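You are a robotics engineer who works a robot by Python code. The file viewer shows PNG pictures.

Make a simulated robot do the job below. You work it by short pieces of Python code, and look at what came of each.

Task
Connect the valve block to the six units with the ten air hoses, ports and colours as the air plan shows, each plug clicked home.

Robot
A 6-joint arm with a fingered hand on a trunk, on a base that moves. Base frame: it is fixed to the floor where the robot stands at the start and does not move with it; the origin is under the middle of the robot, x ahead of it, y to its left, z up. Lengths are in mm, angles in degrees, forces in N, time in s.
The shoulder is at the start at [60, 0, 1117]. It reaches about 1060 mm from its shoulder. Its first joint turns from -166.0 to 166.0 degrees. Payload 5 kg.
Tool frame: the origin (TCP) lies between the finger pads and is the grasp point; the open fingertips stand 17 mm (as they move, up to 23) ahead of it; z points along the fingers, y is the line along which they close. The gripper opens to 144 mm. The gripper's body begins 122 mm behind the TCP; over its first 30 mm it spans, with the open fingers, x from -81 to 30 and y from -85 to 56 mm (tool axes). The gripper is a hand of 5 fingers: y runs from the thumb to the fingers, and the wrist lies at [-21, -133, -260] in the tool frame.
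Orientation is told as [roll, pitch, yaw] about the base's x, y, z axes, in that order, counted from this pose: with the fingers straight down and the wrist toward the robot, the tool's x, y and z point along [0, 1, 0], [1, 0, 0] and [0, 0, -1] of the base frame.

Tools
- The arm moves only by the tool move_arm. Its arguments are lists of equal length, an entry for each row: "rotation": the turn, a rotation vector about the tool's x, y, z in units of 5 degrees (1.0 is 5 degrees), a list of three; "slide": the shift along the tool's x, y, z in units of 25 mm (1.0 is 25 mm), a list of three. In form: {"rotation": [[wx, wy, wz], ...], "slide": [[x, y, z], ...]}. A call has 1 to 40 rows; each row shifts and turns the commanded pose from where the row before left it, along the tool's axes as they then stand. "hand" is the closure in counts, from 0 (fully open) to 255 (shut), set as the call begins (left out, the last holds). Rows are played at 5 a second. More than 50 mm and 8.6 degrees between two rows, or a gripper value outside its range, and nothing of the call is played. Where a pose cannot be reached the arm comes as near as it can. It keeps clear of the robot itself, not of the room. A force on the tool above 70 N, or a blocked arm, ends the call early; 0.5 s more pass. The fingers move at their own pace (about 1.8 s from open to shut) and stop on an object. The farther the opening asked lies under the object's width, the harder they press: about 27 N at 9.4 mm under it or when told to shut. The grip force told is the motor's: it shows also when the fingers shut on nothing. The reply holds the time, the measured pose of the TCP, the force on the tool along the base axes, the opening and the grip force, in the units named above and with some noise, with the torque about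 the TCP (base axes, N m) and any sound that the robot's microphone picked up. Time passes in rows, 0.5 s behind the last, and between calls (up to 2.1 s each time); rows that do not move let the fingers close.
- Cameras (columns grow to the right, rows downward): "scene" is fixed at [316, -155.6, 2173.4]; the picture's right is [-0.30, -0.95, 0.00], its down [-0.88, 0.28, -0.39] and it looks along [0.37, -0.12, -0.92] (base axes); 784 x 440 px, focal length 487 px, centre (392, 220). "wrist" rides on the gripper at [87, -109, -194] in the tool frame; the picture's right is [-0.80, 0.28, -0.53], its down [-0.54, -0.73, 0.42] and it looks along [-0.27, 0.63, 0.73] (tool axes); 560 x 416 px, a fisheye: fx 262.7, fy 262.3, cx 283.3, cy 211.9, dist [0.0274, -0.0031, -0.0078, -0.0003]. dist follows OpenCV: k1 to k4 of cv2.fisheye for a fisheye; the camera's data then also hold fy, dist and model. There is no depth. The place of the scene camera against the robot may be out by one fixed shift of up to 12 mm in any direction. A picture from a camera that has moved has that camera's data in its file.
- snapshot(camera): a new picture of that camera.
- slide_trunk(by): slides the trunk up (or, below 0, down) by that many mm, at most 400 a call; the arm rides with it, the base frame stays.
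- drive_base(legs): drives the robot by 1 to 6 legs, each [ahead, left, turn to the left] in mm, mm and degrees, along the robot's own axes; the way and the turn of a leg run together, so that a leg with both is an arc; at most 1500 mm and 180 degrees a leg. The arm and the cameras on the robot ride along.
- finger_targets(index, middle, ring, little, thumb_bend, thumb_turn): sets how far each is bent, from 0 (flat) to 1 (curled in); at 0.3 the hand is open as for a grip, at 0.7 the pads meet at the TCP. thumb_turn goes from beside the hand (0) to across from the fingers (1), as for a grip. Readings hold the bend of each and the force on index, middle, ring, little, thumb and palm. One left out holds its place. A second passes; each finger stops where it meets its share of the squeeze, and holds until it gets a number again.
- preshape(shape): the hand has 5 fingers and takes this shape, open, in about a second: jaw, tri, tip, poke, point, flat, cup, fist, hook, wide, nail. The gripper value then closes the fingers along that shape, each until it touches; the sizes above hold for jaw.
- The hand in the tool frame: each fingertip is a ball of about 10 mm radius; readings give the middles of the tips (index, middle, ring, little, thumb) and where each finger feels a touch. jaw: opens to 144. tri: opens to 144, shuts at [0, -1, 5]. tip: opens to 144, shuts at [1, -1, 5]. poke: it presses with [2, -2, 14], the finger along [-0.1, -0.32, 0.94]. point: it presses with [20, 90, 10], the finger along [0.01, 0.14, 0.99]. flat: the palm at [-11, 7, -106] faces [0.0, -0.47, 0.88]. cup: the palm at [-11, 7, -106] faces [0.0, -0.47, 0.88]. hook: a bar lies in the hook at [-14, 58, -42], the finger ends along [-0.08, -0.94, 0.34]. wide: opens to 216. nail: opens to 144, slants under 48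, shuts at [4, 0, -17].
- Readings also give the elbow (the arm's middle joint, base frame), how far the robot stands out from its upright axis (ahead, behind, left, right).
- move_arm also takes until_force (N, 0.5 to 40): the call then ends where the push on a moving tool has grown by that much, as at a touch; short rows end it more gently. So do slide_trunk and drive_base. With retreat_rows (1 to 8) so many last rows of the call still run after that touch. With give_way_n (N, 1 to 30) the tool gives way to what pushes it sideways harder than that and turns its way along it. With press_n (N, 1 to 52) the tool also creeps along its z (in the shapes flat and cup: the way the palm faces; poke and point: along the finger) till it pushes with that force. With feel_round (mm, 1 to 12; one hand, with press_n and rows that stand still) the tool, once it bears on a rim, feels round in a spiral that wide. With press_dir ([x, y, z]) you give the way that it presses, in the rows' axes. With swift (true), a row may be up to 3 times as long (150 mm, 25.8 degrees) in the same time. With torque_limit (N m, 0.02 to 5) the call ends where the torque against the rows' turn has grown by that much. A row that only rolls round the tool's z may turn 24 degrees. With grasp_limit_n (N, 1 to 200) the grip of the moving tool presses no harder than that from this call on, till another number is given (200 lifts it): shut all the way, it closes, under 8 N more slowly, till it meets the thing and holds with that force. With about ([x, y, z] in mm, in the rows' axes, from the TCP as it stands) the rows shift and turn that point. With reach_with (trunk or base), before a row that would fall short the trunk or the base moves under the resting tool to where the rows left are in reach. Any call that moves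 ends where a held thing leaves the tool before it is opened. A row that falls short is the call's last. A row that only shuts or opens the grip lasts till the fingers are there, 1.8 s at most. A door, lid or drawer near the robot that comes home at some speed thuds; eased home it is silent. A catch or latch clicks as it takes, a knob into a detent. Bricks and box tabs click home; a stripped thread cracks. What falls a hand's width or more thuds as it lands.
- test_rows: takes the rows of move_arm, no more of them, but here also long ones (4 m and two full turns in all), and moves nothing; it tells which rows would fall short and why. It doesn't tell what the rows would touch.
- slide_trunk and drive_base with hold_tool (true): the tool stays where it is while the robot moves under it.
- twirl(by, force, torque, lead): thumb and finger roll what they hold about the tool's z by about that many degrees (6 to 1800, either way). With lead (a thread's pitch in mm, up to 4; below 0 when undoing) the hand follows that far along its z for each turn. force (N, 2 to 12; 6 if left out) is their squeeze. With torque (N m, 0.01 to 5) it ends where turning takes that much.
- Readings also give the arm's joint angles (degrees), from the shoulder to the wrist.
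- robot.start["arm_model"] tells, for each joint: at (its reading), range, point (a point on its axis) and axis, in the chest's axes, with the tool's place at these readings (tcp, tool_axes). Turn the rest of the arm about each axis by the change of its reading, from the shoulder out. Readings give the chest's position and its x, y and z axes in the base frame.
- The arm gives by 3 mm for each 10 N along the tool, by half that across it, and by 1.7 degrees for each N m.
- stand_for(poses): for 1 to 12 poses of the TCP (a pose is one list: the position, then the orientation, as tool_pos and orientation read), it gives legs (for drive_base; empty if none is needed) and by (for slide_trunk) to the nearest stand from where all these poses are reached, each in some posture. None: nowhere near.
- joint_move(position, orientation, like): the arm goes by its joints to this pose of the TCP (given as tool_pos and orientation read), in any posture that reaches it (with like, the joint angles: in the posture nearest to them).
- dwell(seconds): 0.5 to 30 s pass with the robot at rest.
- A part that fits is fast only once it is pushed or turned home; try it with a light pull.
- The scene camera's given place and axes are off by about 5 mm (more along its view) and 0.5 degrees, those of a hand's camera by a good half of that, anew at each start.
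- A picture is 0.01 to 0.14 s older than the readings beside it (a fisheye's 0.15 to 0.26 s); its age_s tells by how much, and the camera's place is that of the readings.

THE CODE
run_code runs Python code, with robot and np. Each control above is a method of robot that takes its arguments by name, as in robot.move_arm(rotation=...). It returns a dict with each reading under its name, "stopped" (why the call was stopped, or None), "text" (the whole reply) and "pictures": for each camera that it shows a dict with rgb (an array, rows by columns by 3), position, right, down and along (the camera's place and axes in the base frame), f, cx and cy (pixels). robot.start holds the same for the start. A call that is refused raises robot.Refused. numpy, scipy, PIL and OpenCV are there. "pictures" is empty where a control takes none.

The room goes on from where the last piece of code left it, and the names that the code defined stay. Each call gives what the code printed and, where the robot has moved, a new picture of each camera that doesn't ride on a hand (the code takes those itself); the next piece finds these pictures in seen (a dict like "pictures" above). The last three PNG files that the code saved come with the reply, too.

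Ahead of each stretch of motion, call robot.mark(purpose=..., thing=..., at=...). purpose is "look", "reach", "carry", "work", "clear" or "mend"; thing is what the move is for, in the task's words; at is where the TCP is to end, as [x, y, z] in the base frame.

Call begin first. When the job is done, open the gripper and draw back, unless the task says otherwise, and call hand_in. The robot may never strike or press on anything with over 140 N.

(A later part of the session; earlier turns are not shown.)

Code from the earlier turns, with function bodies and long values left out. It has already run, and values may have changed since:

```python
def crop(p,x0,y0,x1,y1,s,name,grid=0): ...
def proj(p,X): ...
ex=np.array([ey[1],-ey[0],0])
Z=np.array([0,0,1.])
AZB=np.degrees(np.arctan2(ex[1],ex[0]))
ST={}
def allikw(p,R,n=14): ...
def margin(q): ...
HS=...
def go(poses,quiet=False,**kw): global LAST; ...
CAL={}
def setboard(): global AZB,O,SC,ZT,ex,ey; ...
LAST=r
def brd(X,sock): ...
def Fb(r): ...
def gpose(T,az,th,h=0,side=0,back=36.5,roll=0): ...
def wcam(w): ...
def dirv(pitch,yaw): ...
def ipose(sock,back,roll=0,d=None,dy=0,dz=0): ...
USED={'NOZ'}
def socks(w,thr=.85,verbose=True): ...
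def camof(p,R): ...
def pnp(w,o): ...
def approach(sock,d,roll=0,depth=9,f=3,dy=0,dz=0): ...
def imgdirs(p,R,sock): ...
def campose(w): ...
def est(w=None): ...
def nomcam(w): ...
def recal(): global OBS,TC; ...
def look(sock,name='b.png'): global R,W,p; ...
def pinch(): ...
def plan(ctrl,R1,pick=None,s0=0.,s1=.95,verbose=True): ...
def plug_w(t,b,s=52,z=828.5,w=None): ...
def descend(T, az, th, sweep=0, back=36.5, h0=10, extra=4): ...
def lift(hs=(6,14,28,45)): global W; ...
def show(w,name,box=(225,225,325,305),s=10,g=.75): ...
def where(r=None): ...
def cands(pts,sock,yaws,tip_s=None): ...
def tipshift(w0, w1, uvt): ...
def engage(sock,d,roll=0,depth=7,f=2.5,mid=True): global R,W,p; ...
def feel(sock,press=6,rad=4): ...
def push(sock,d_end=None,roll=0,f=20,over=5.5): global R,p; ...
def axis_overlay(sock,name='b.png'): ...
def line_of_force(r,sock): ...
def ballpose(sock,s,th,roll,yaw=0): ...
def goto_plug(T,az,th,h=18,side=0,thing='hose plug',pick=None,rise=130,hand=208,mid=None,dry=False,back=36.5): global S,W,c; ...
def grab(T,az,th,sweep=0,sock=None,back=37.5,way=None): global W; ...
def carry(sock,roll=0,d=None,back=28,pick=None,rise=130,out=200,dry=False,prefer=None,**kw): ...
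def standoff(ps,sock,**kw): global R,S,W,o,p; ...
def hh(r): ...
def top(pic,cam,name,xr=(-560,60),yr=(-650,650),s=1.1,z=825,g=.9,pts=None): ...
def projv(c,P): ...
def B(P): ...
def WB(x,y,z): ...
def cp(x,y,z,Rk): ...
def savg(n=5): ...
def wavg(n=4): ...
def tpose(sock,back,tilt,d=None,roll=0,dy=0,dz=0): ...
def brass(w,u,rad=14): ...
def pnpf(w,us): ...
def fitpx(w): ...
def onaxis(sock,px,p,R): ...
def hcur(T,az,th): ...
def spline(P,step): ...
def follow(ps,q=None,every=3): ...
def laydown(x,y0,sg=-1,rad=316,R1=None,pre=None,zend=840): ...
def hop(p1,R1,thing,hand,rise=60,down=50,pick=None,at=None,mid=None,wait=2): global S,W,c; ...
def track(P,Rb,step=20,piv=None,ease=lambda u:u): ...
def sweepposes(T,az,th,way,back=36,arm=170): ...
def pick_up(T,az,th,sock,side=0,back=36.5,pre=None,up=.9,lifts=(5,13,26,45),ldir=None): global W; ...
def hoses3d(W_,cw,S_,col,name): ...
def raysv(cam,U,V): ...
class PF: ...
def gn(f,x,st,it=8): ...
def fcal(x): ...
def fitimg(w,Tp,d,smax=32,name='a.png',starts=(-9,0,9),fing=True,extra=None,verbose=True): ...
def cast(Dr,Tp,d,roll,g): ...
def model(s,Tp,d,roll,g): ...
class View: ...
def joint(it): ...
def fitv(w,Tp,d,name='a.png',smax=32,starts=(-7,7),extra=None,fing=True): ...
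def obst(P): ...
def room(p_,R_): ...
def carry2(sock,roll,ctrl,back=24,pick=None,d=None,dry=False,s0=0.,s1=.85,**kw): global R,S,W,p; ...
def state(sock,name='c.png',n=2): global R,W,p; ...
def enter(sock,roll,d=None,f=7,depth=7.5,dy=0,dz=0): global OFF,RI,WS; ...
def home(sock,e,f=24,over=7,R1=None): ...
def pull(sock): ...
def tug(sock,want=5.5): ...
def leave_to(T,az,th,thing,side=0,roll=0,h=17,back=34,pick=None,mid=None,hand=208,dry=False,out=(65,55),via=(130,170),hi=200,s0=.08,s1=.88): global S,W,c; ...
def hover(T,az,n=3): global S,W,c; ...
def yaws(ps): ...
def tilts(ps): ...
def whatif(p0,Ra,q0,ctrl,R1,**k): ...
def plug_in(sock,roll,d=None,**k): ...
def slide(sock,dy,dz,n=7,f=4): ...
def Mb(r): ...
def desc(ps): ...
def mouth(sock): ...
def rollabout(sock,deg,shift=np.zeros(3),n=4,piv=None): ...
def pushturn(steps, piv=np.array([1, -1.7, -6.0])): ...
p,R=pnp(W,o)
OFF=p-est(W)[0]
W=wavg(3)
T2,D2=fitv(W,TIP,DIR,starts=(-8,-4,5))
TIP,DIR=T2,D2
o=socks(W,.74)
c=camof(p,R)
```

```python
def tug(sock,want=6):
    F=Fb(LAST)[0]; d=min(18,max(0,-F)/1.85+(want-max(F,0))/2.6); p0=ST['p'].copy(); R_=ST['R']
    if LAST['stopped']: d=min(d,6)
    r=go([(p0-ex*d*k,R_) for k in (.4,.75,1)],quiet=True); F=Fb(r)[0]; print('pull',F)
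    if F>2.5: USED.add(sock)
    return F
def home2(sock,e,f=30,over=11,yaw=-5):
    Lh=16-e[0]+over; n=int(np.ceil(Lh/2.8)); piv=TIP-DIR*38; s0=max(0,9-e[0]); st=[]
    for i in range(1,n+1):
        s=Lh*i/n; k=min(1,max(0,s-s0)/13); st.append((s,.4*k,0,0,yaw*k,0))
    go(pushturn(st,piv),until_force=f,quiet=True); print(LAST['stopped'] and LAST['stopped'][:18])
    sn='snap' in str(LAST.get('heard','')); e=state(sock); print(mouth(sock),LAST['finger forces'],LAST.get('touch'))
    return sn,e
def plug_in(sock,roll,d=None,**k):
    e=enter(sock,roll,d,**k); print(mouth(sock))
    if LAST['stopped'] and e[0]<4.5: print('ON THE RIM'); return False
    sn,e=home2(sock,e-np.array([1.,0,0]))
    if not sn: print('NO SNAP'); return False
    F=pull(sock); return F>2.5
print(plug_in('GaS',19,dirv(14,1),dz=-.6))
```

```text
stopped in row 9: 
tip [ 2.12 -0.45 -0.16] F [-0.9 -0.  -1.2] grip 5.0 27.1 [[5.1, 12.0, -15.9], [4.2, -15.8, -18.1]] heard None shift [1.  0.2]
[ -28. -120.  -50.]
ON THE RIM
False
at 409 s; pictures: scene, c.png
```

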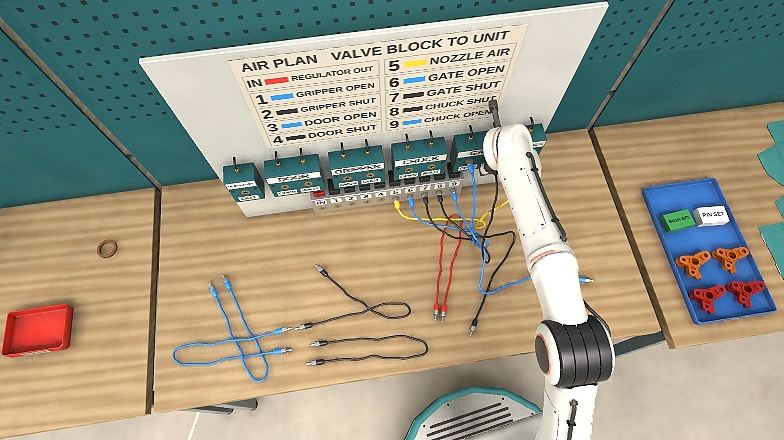

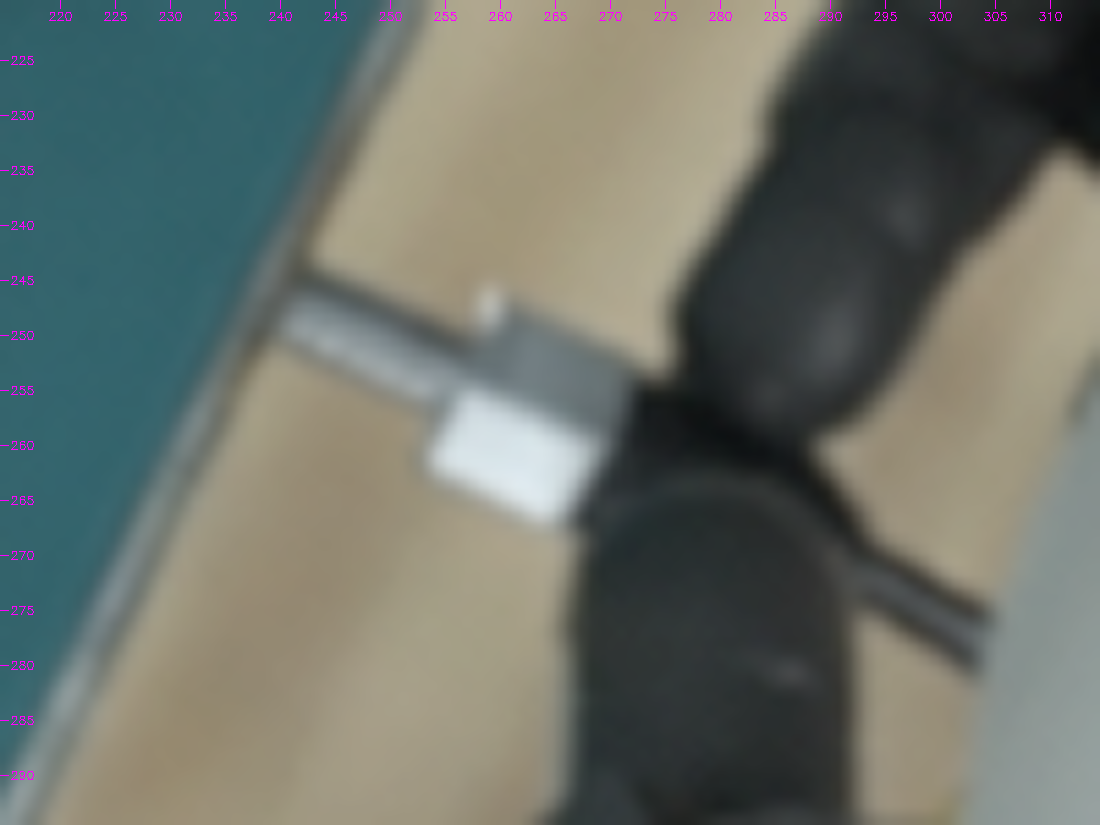

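```python
p0=ST['p'].copy(); R_=ST['R']
go([(p0+ex*s,R_) for s in (2,4,4,4)],quiet=True)
e=state('GaS'); print(mouth('GaS'),LAST.get('mean force'),LAST['finger forces'],LAST.get('touch'))
S=savg(4); crop(S,460,135,530,195,14,'a.png',5)
```

```text
tip [ 5.49 -0.62  0.34] F [-1.5 -0.6  0.3] grip 5.0 27.0 [[5.1, 12.0, -15.9], [3.6, -15.9, -18.4]] heard None shift [1.  0.4]
[-42. -70.   0.] [-1.57, -0.42, 0.34] [26.2, 0.0, 0.0, 0.0, 26.1, 0.1] [[3.6, 5.4, -11.7], None, None, None, [0.6, -8.6, -9.0]]
at 410 s; pictures: scene, c.png, a.png
```

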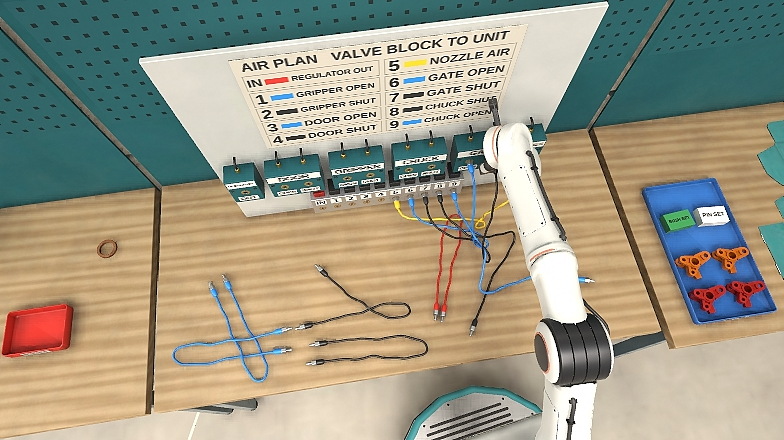

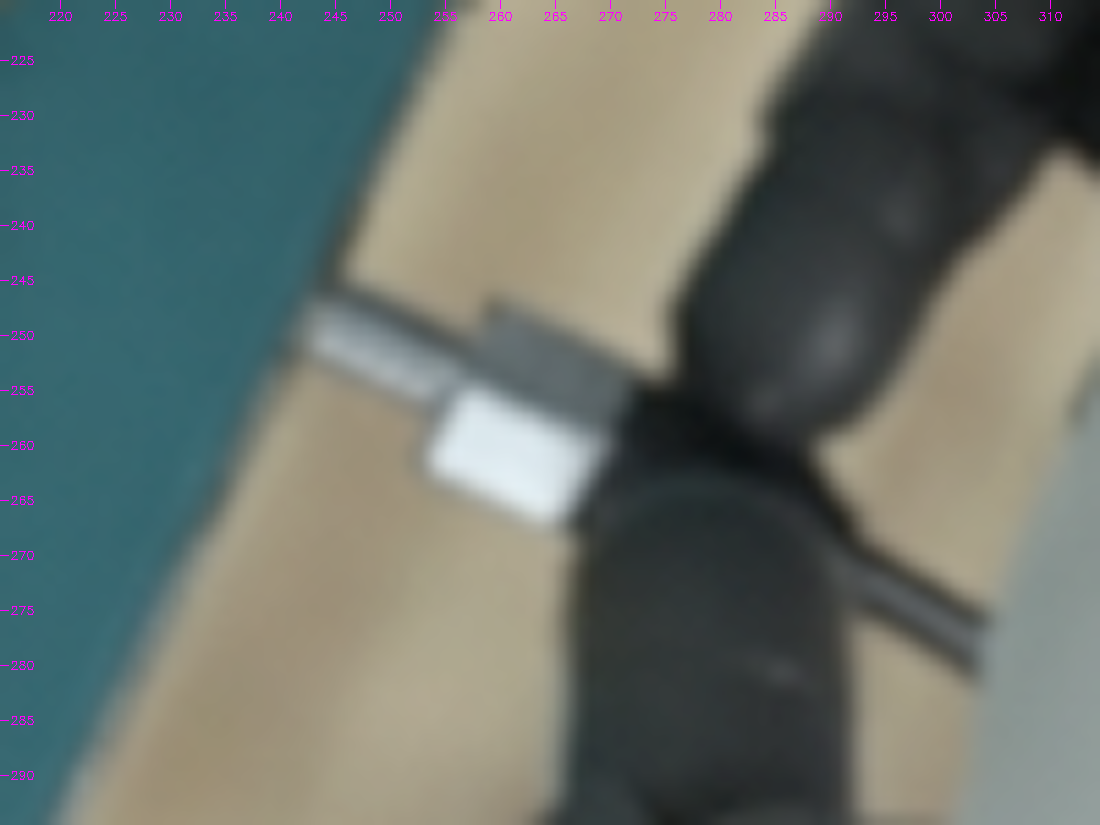

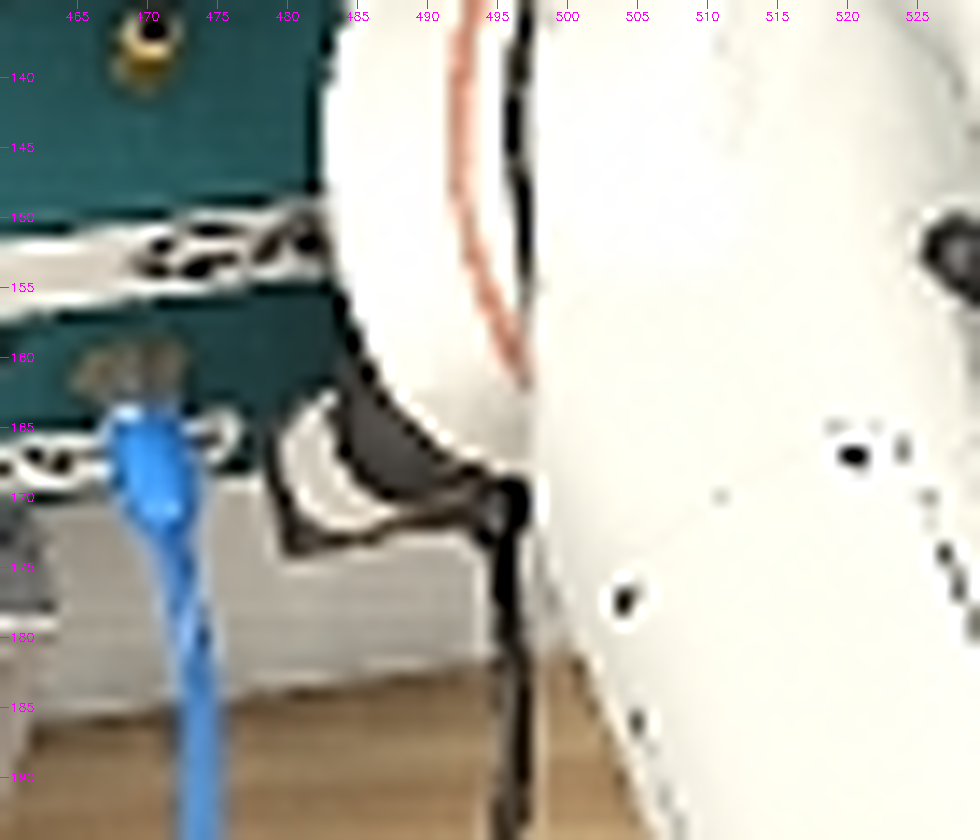

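```python
sn,e=home2('GaS',np.array([5.,0,0]),f=30,over=11,yaw=-5)
if sn: pull('GaS')
```

```text
None
tip [21.28 -3.48  0.24] F [-18.2  -1.1   3. ] grip 4.2 27.1 [[3.9, 12.2, -15.2], [-0.8, -15.6, -18.1]] heard snap shift [0.8 1.5]
[40. 50. 50.] [29.0, 0.0, 0.0, 0.0, 27.1, 0.1] [[1.3, 6.0, -9.0], None, None, None, [0.9, -7.9, -9.3]]
pull 9.7
at 413 s; pictures: scene, c.png
```

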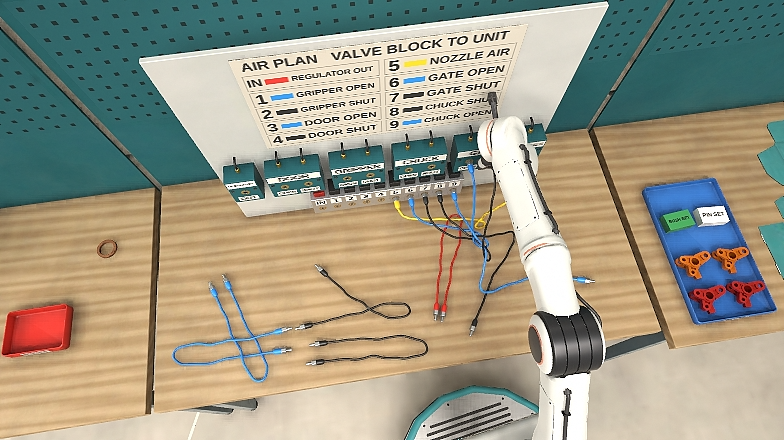

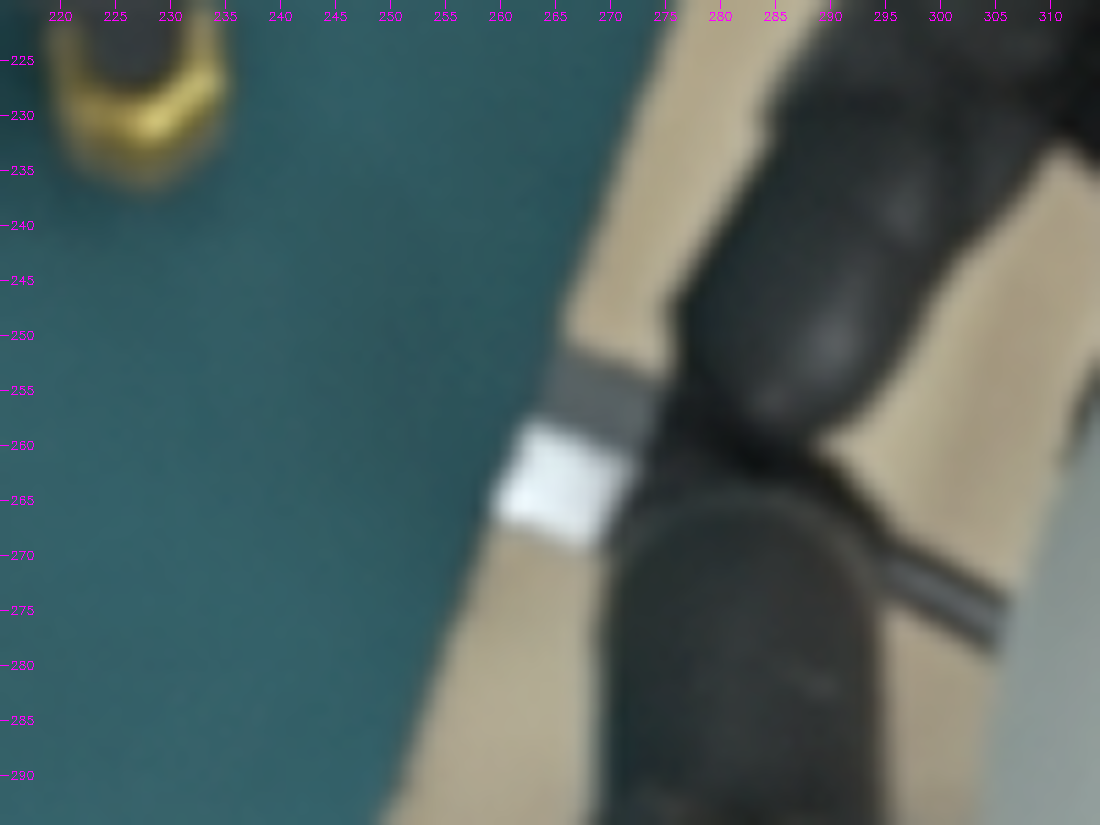

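```python
W=wavg(3); S=savg(5); c=wcam(W); print(USED,Fb(LAST))
top(S,SC,'a.png',(-490,30),(-620,140),1.7,z=828)
top(W,c,'b.png',(-490,30),(-620,140),1.7,z=828)
top(S,SC,'c.png',(-350,-240),(-580,-470),8,z=829)
```

```text
{'L9', 'L7', 'L6', 'L8', 'GaS', 'L5', 'NOZ', 'GaO'} [ 9.7 -1.5  1.5]
at 413 s; pictures: a.png, b.png, c.png
```

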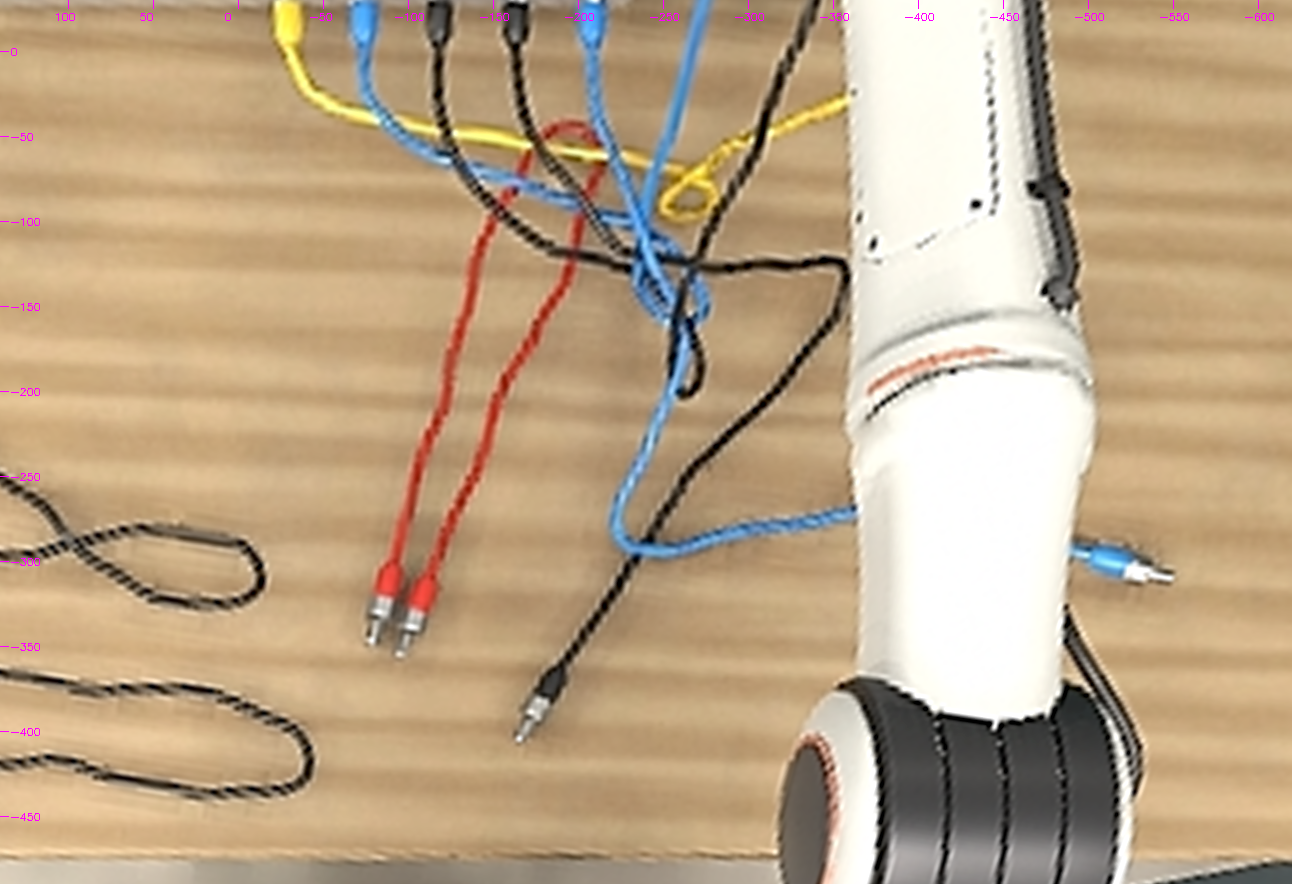

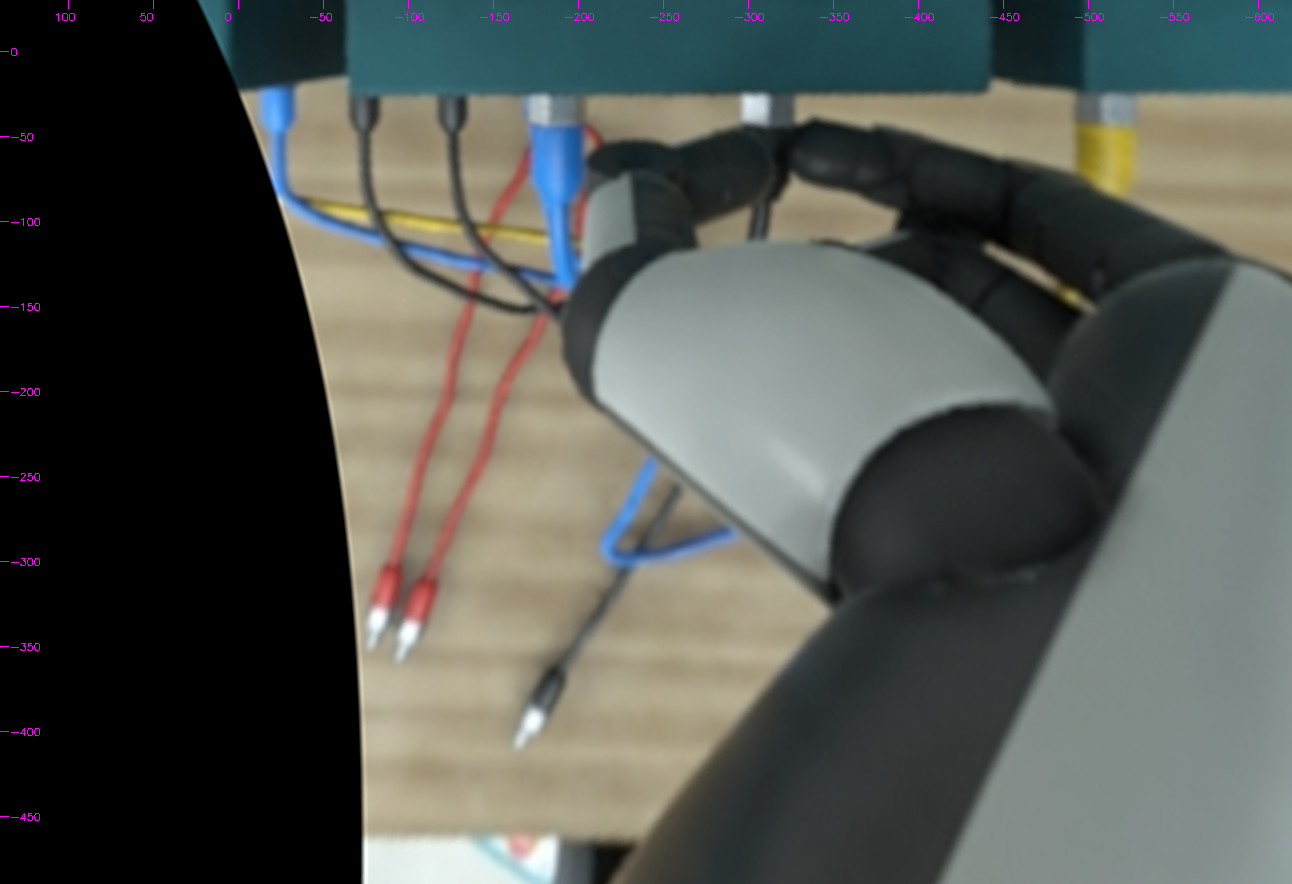

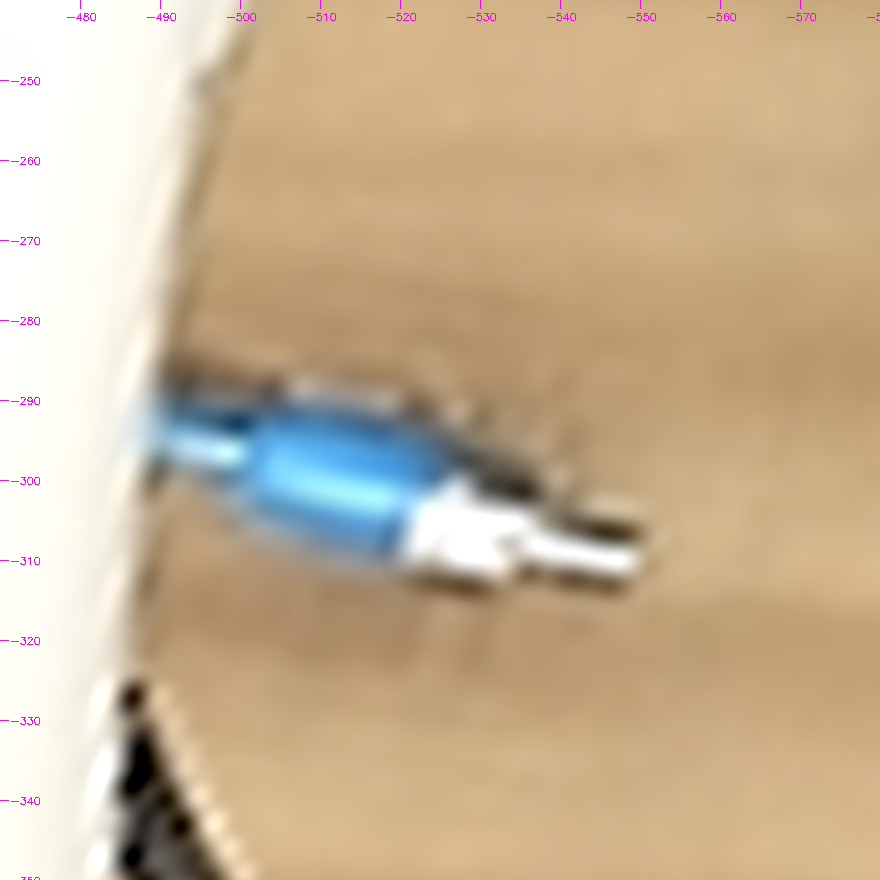

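```python
ST['p'],ST['R']=est(W)[0]+OFF-ex*2.5,est(W)[1]
T=WB(-309.3,-550,829); az=AZB-105.5
print([(q.round().tolist(),round(margin(q))) for q in allikw(*gpose(T,az,28),20)],room(*gpose(T,az,28)))
leave_to(T,az,28,'blue hose plug',h=14,back=35,dry=True,out=(25,70),via=(30,220),hi=150,pick=lambda q:q[4]>0)
TIP=np.array([39.5,-2,0.]); DIR=dirv(14,1)
for ro in (-10,0,10): print([(q.round().tolist(),round(margin(q))) for q in allikw(*ipose('CO',-22,ro),20)],room(*ipose('CO',-22,ro)))
```

```text
[([26.0, 57.0, 74.0, -58.0, 108.0, 162.0], 10), ([26.0, 57.0, 74.0, -169.0, -108.0, 51.0], -5)] [189.  55. 114.  77.  66.  43.  53.  24.   5.  11.  55.  21.  17.]
  end [ 26.  56.  74. -59. 109. 161.] rows 19 clear (16, 0, 11) margin 11 turn 108 of 106 max tilt 28
   [[-37, -276, 1064], [-133, -301, 1068], [-200, -348, 1046], [-245, -401, 1012], [-276, -454, 967], [-296, -501, 904], [-301, -517, 831]]
[([-18.0, 57.0, 37.0, -87.0, 116.0, 80.0], 35), ([-18.0, 57.0, 37.0, 171.0, -116.0, -22.0], -7)] [14. 97. 79. 56. 30. 65. 14. 76. 70. 27.  7.  4. 13.]
[([-15.0, 52.0, 44.0, -74.0, 108.0, 85.0], 42), ([-15.0, 52.0, 44.0, 175.0, -108.0, -26.0], -11)] [14. 97. 86. 63. 32. 66. 10. 76. 70. 27. 12.  4. 13.]
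[([-12.0, 47.0, 49.0, -61.0, 100.0, 88.0], 47), ([-12.0, 47.0, 49.0, -179.0, -100.0, -31.0], -15)] [14. 97. 86. 62. 32. 66.  7. 76. 70. 27. 17.  4. 13.]
at 413 s; pictures: none, as the robot has not moved
```

```python
leave_to(T,az,28,'blue hose plug',h=14,back=35,out=(35,70),via=(40,230),hi=140,pick=lambda q:q[4]>0,s0=.12)
```

```text
end [ 26.  56.  74. -59. 109. 161.] rows 19 clear (16, 0, 11) margin 11 turn 108 of 106 max tilt 28
   [[-36, -277, 1065], [-138, -303, 1074], [-206, -351, 1049], [-249, -404, 1012], [-278, -455, 965], [-296, -501, 903], [-301, -517, 831]]
  test: every row is in reach
t 419.3 stop None p [533.8, -780.8, 831.6] F [-0.6, 0.4, -0.1] w 28.0 0.1 q [26, 56, 74, -58, 109, 161] tr 1117.2 {"joints allow a turn about the tool's z of": [10.0, -200.0]}
   meas-cmd [-3.39  5.46  0.69] [ 0.21  0.23 -0.4 ]
at 419 s; pictures: scene, a.png, b.png, c.png
```

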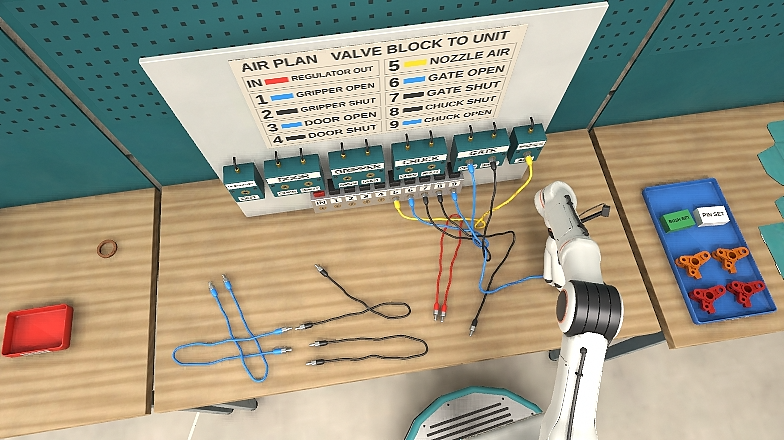

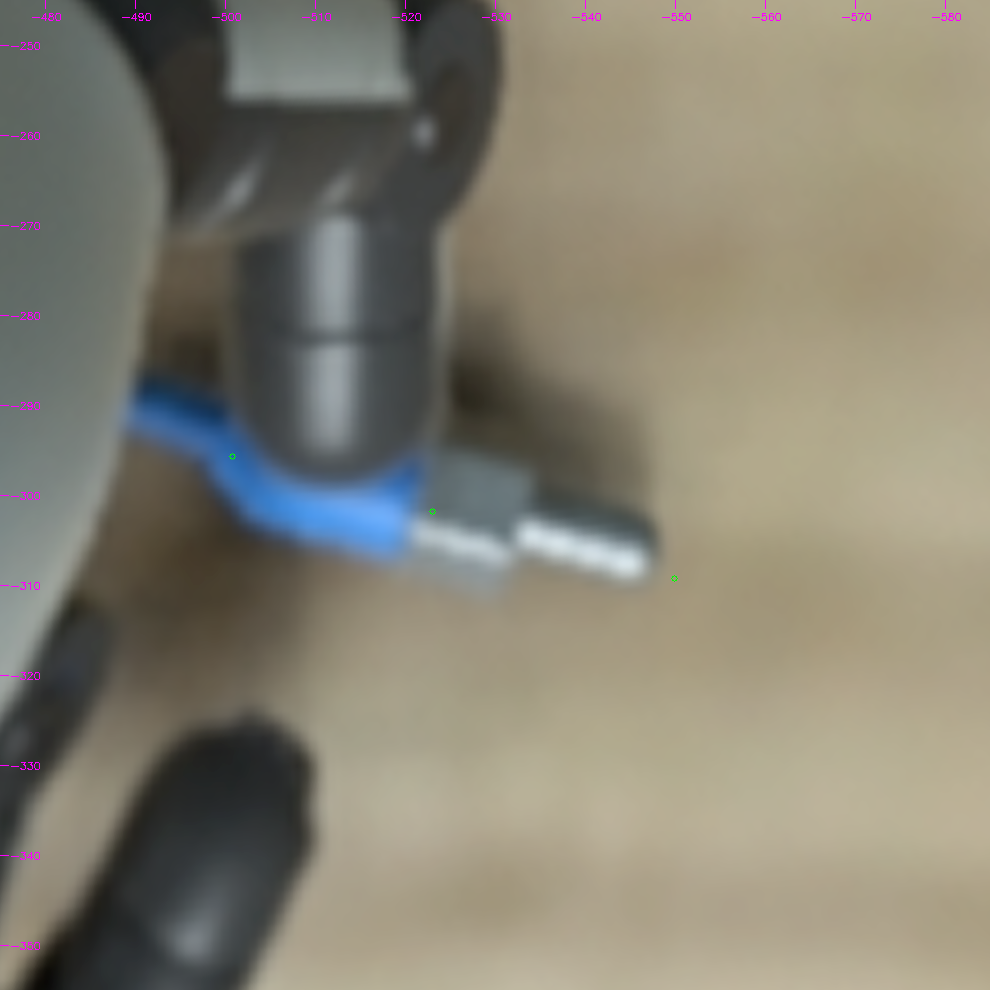

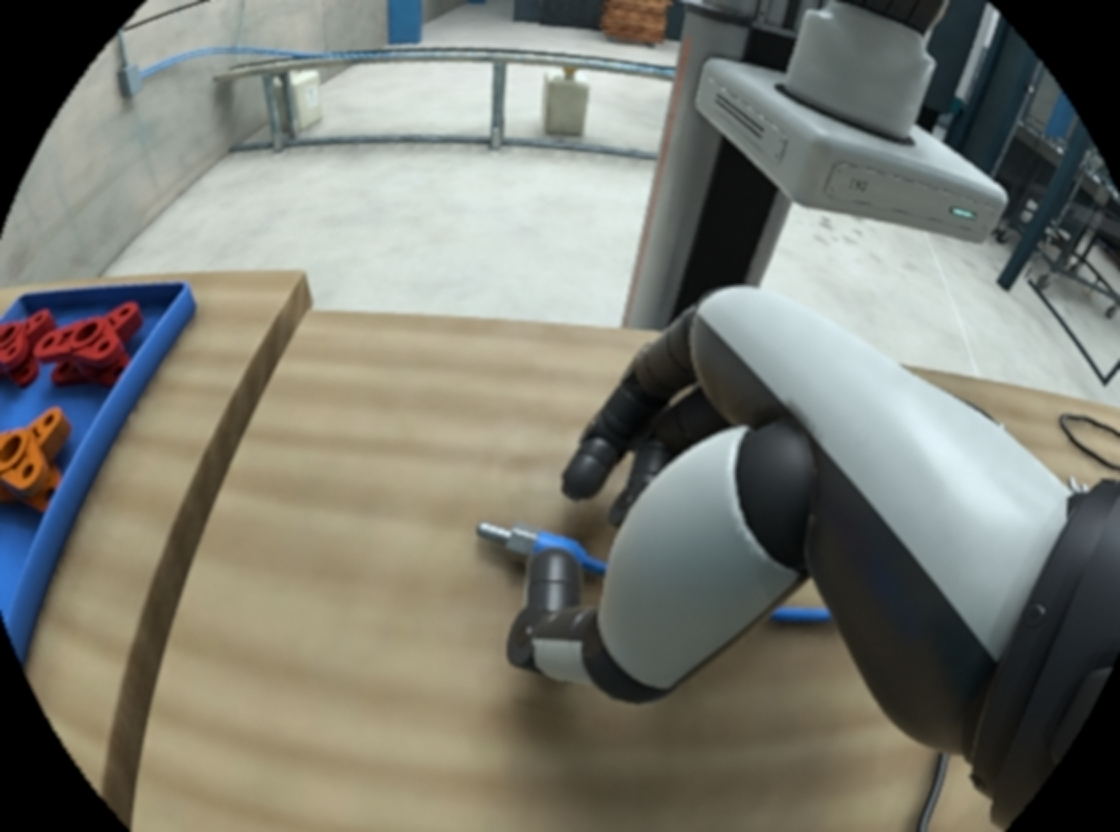

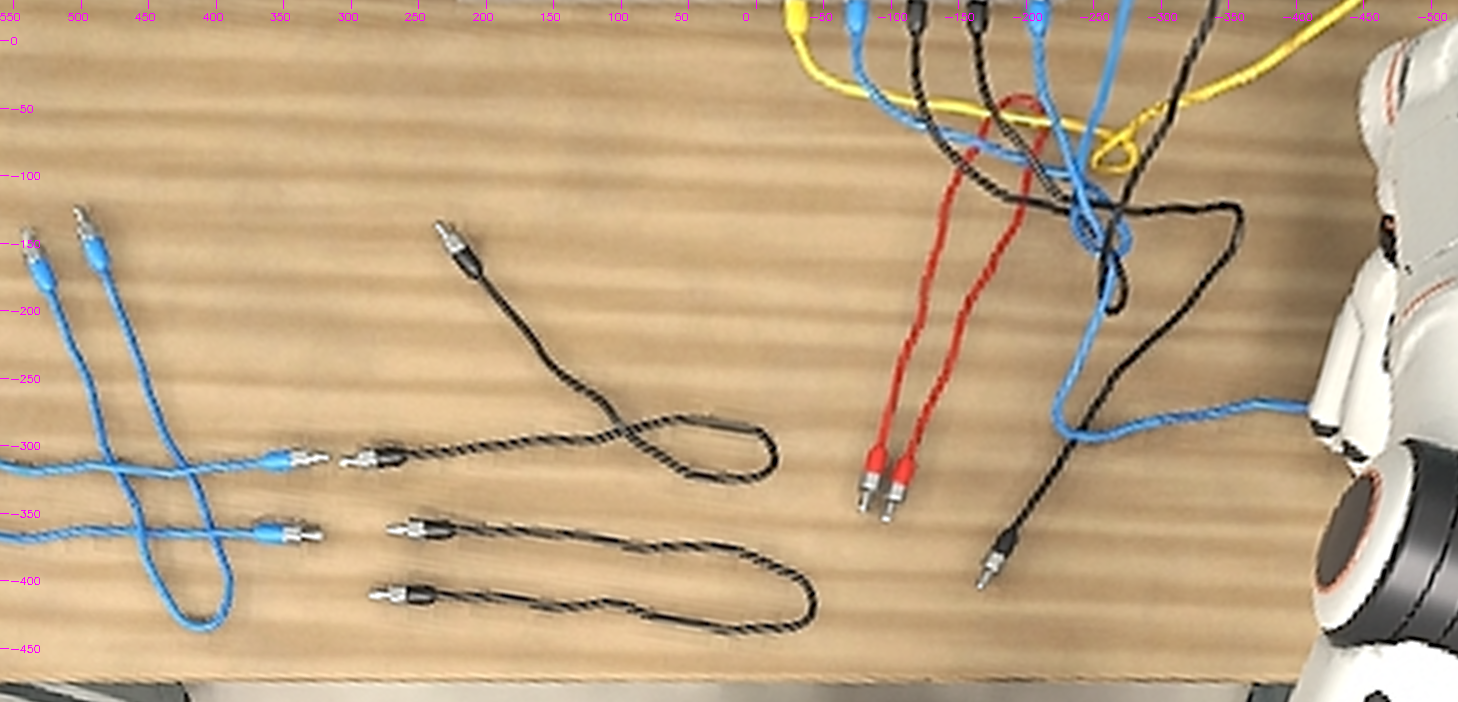

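```python
T=WB(-306.6,-548,829); az=AZB-105.3
pre=[gpose(T,az,28,h,s,34.5) for h,s in ((12.5,1.5),(9,0),(5,0))]
print(pick_up(T,az,28,'CO',side=0,back=34.5,pre=pre))
W=wavg(3); TIP,DIR=fitv(W,np.array([39,-2,1.]),dirv(18,0),starts=(-7,-3,6)); print(TIP,DIR)
```

```text
touch h -2.1 [0.2, -0.3, 0.0] None True
t 424.1 stop None p [537.0, -784.5, 815.4] F [-1.1, -0.2, 0.5] w 8.7 12.1 q [26, 57, 73, -58, 108, 162] tr 1117.2 {'mean force': [0.16, -0.12, 0.24], 'touch': [[4.1, 6.5, -16.2], None, None, None, [3.1, -7.8, -18.4]], "joints allow a turn about the tool's z of": [10.0, -200.0]}
   meas-cmd [-1.8  1.2  0.1] [0. 0. 0.]
[[3.8, 14.0, -16.5], [2.8, -16.8, -18.1]] [10.6, 0.1, 0.0, 0.0, 10.6, 0.0]
t 425.3 stop None p [538.1, -786.0, 859.3] F [0.4, 1.0, -0.5] w 8.7 12.0 q [26, 53, 75, -60, 112, 158] tr 1117.1 {'touch': [[4.2, 6.4, -15.3], None, None, None, [3.1, -8.1, -17.8]], "joints allow a turn about the tool's z of": [20.0, -350.0]}
   meas-cmd [ 0.05 -1.08 -1.54] [0.05 0.   0.08]
[[3.8, 14.0, -16.5], [2.8, -16.8, -18.1]] [10.4, 0.1, 0.1, 0.1, 10.5, 0.1]
True
  rms 5.52 tip [36.9 -5.7  0.2] pitch 24.8 yaw -4.9 pinch at 38.1
  rms 5.53 tip [37.  -5.8  0. ] pitch 24.9 yaw -4.8 pinch at 38.1
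  rms 5.55 tip [37.8 -6.4 -0.7] pitch 20.7 yaw -7.1 pinch at 38.4
  rms 5.56 tip [38.  -6.7 -1.4] pitch 20.9 yaw -7.2 pinch at 38.4
[37.32 -6.02 -0.29] [ 0.91 -0.1   0.39]
at 425 s; pictures: scene, b.png, c.png, a.png
```

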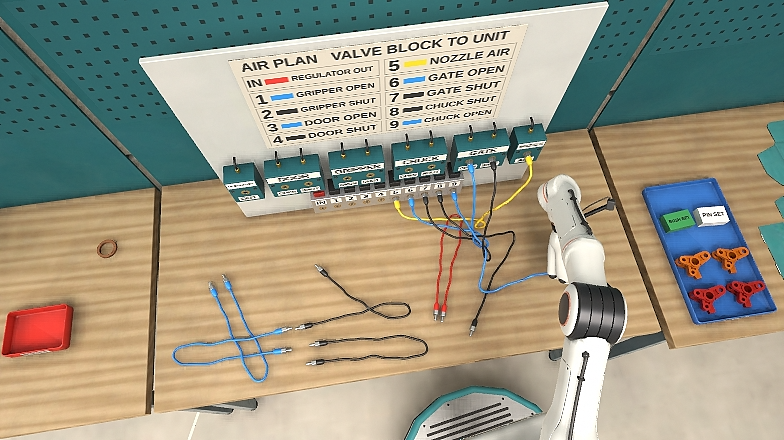

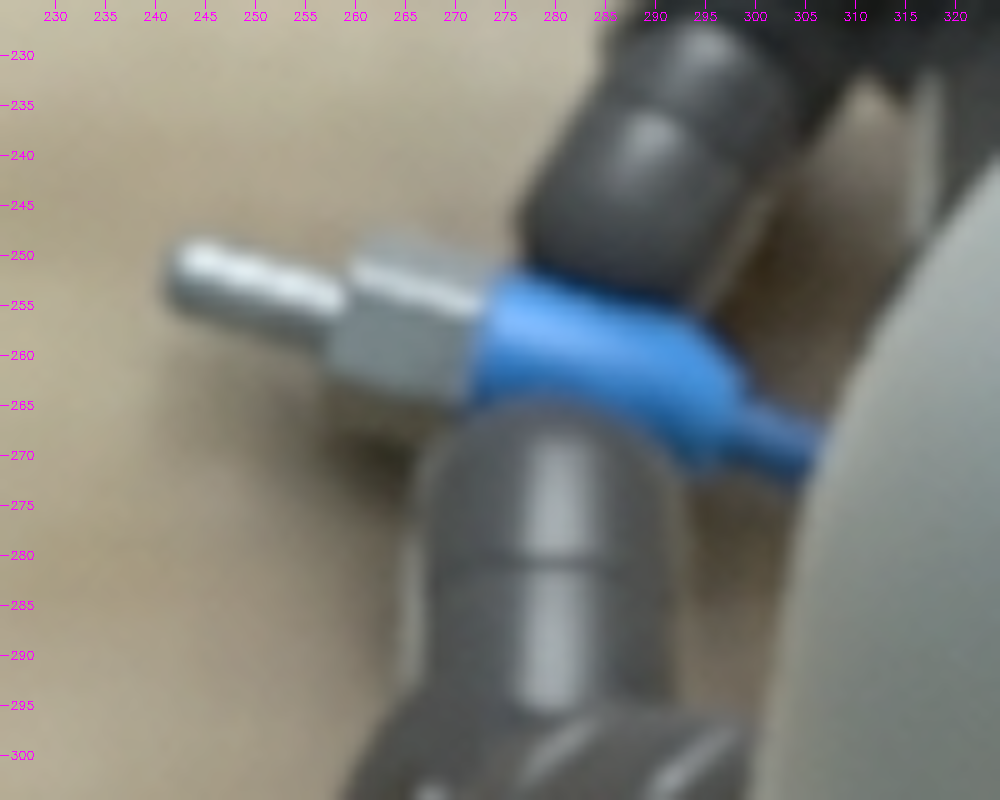

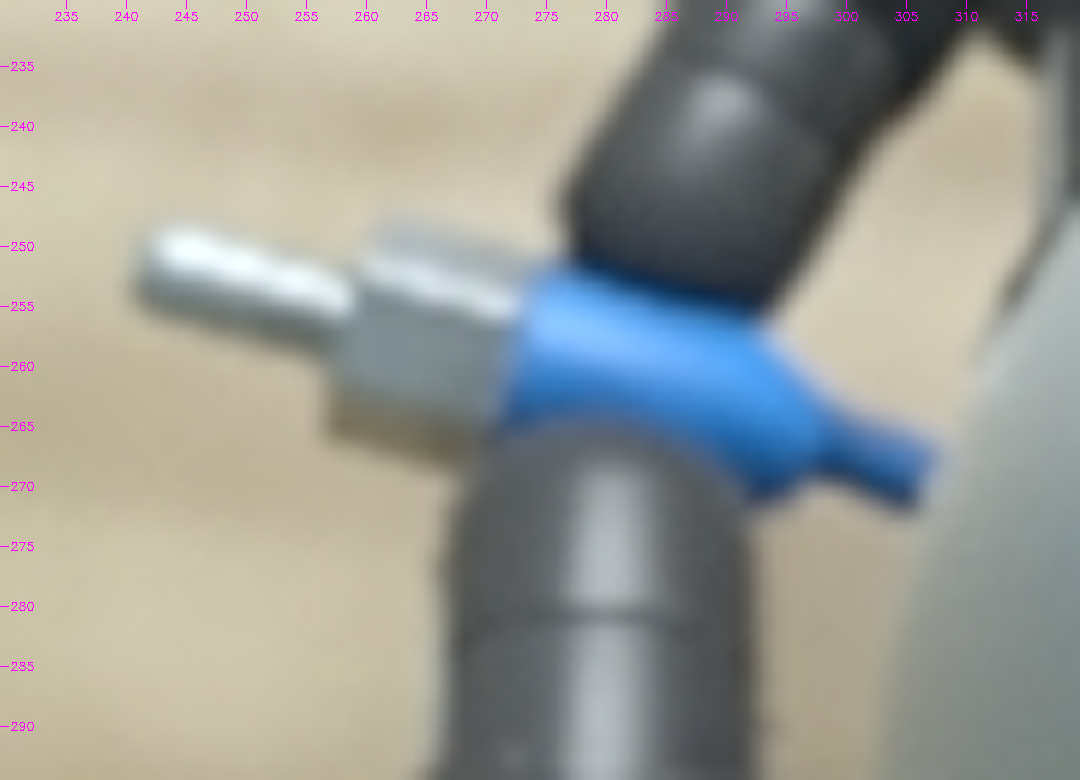

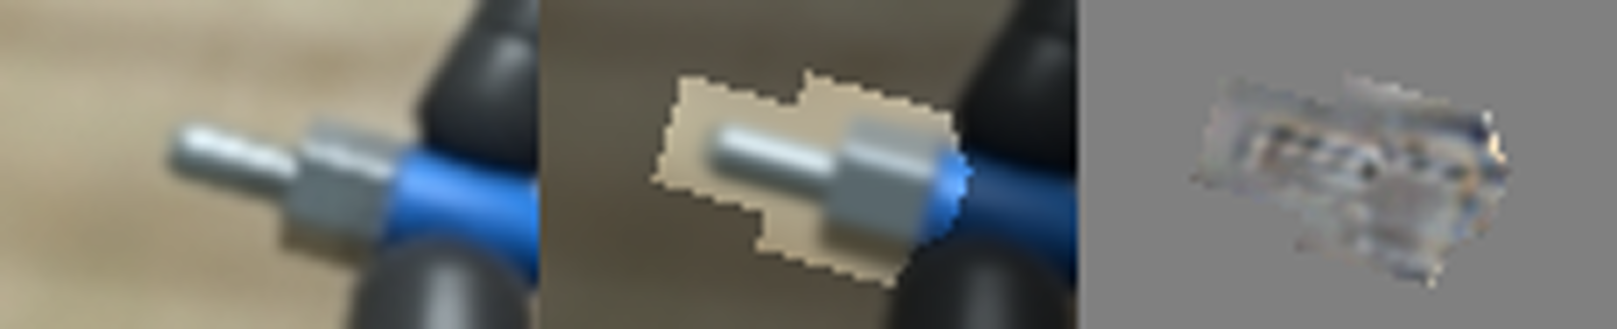

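```python
carry2('CO',6,lambda p0,p1:[p0+Z*80,WB(-290,-360,1010),WB(-250,-70,1055),p1-ex*70],pick=lambda q:q[4]>0,d=dirv(19,-2),back=26,hand=255)
T2,D2=fitv(W,TIP,DIR,starts=(-12,-6,5)); print(T2,D2,brd(p+R@T2,'CO'))
```

```text
end [-16.  37.  68. -64.  93. 104.] rows 19 clear (48, 0, 8) margin 14 turn 103 of 104 max tilt 28
  home [-14.  47.  52. -66.  98.  97.] True [[-299, -514, 874], [-296, -476, 923], [-289, -419, 956], [-278, -359, 981], [-264, -298, 1002], [-245, -234, 1020], [-216, -167, 1036], [-170, -103, 1049], [-103, -63, 1056], [-62, -59, 1057]]
  test: every row is in reach
t 430.2 stop None p [843.3, -368.2, 1056.1] F [0.0, -0.2, -1.7] w 9.2 12.3 q [-16, 38, 67, -64, 94, 104] tr 1116.9 {'touch': [[3.8, 5.6, -16.2], None, None, None, [4.1, -9.9, -17.6]], "joints allow a turn about the tool's z of": [50.0, -100.0]}
   meas-cmd [ 1.33  0.71 -1.04] [ 0.04  0.18 -0.07]
[[4.8, 12.9, -15.8], [3.8, -16.6, -19.4]] [11.7, 0.0, 0.0, 0.1, 10.8, 0.0]
pnp 3 [ 0.27  0.01  1.89  0.07 -0.04 -0.01] rms 0.37
  rms 11.11 tip [ 46.9 -27.5 -39.1] pitch -25.0 yaw -29.7 pinch at 54.1
  rms 11.14 tip [ 46.9 -27.5 -39.5] pitch -25.3 yaw -29.4 pinch at 54.2
  rms 11.39 tip [ 47.4 -25.  -34.7] pitch -18.3 yaw -25.7 pinch at 51.7
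  rms 11.57 tip [ 46.4 -22.5 -30.4] pitch -15.6 yaw -23.0 pinch at 48.6
[ 46.91 -27.33 -39.  ] [ 0.79 -0.49 -0.36] [-27.01  18.02  42.96]
at 433 s; pictures: scene, b.png, c.png, a.png
```

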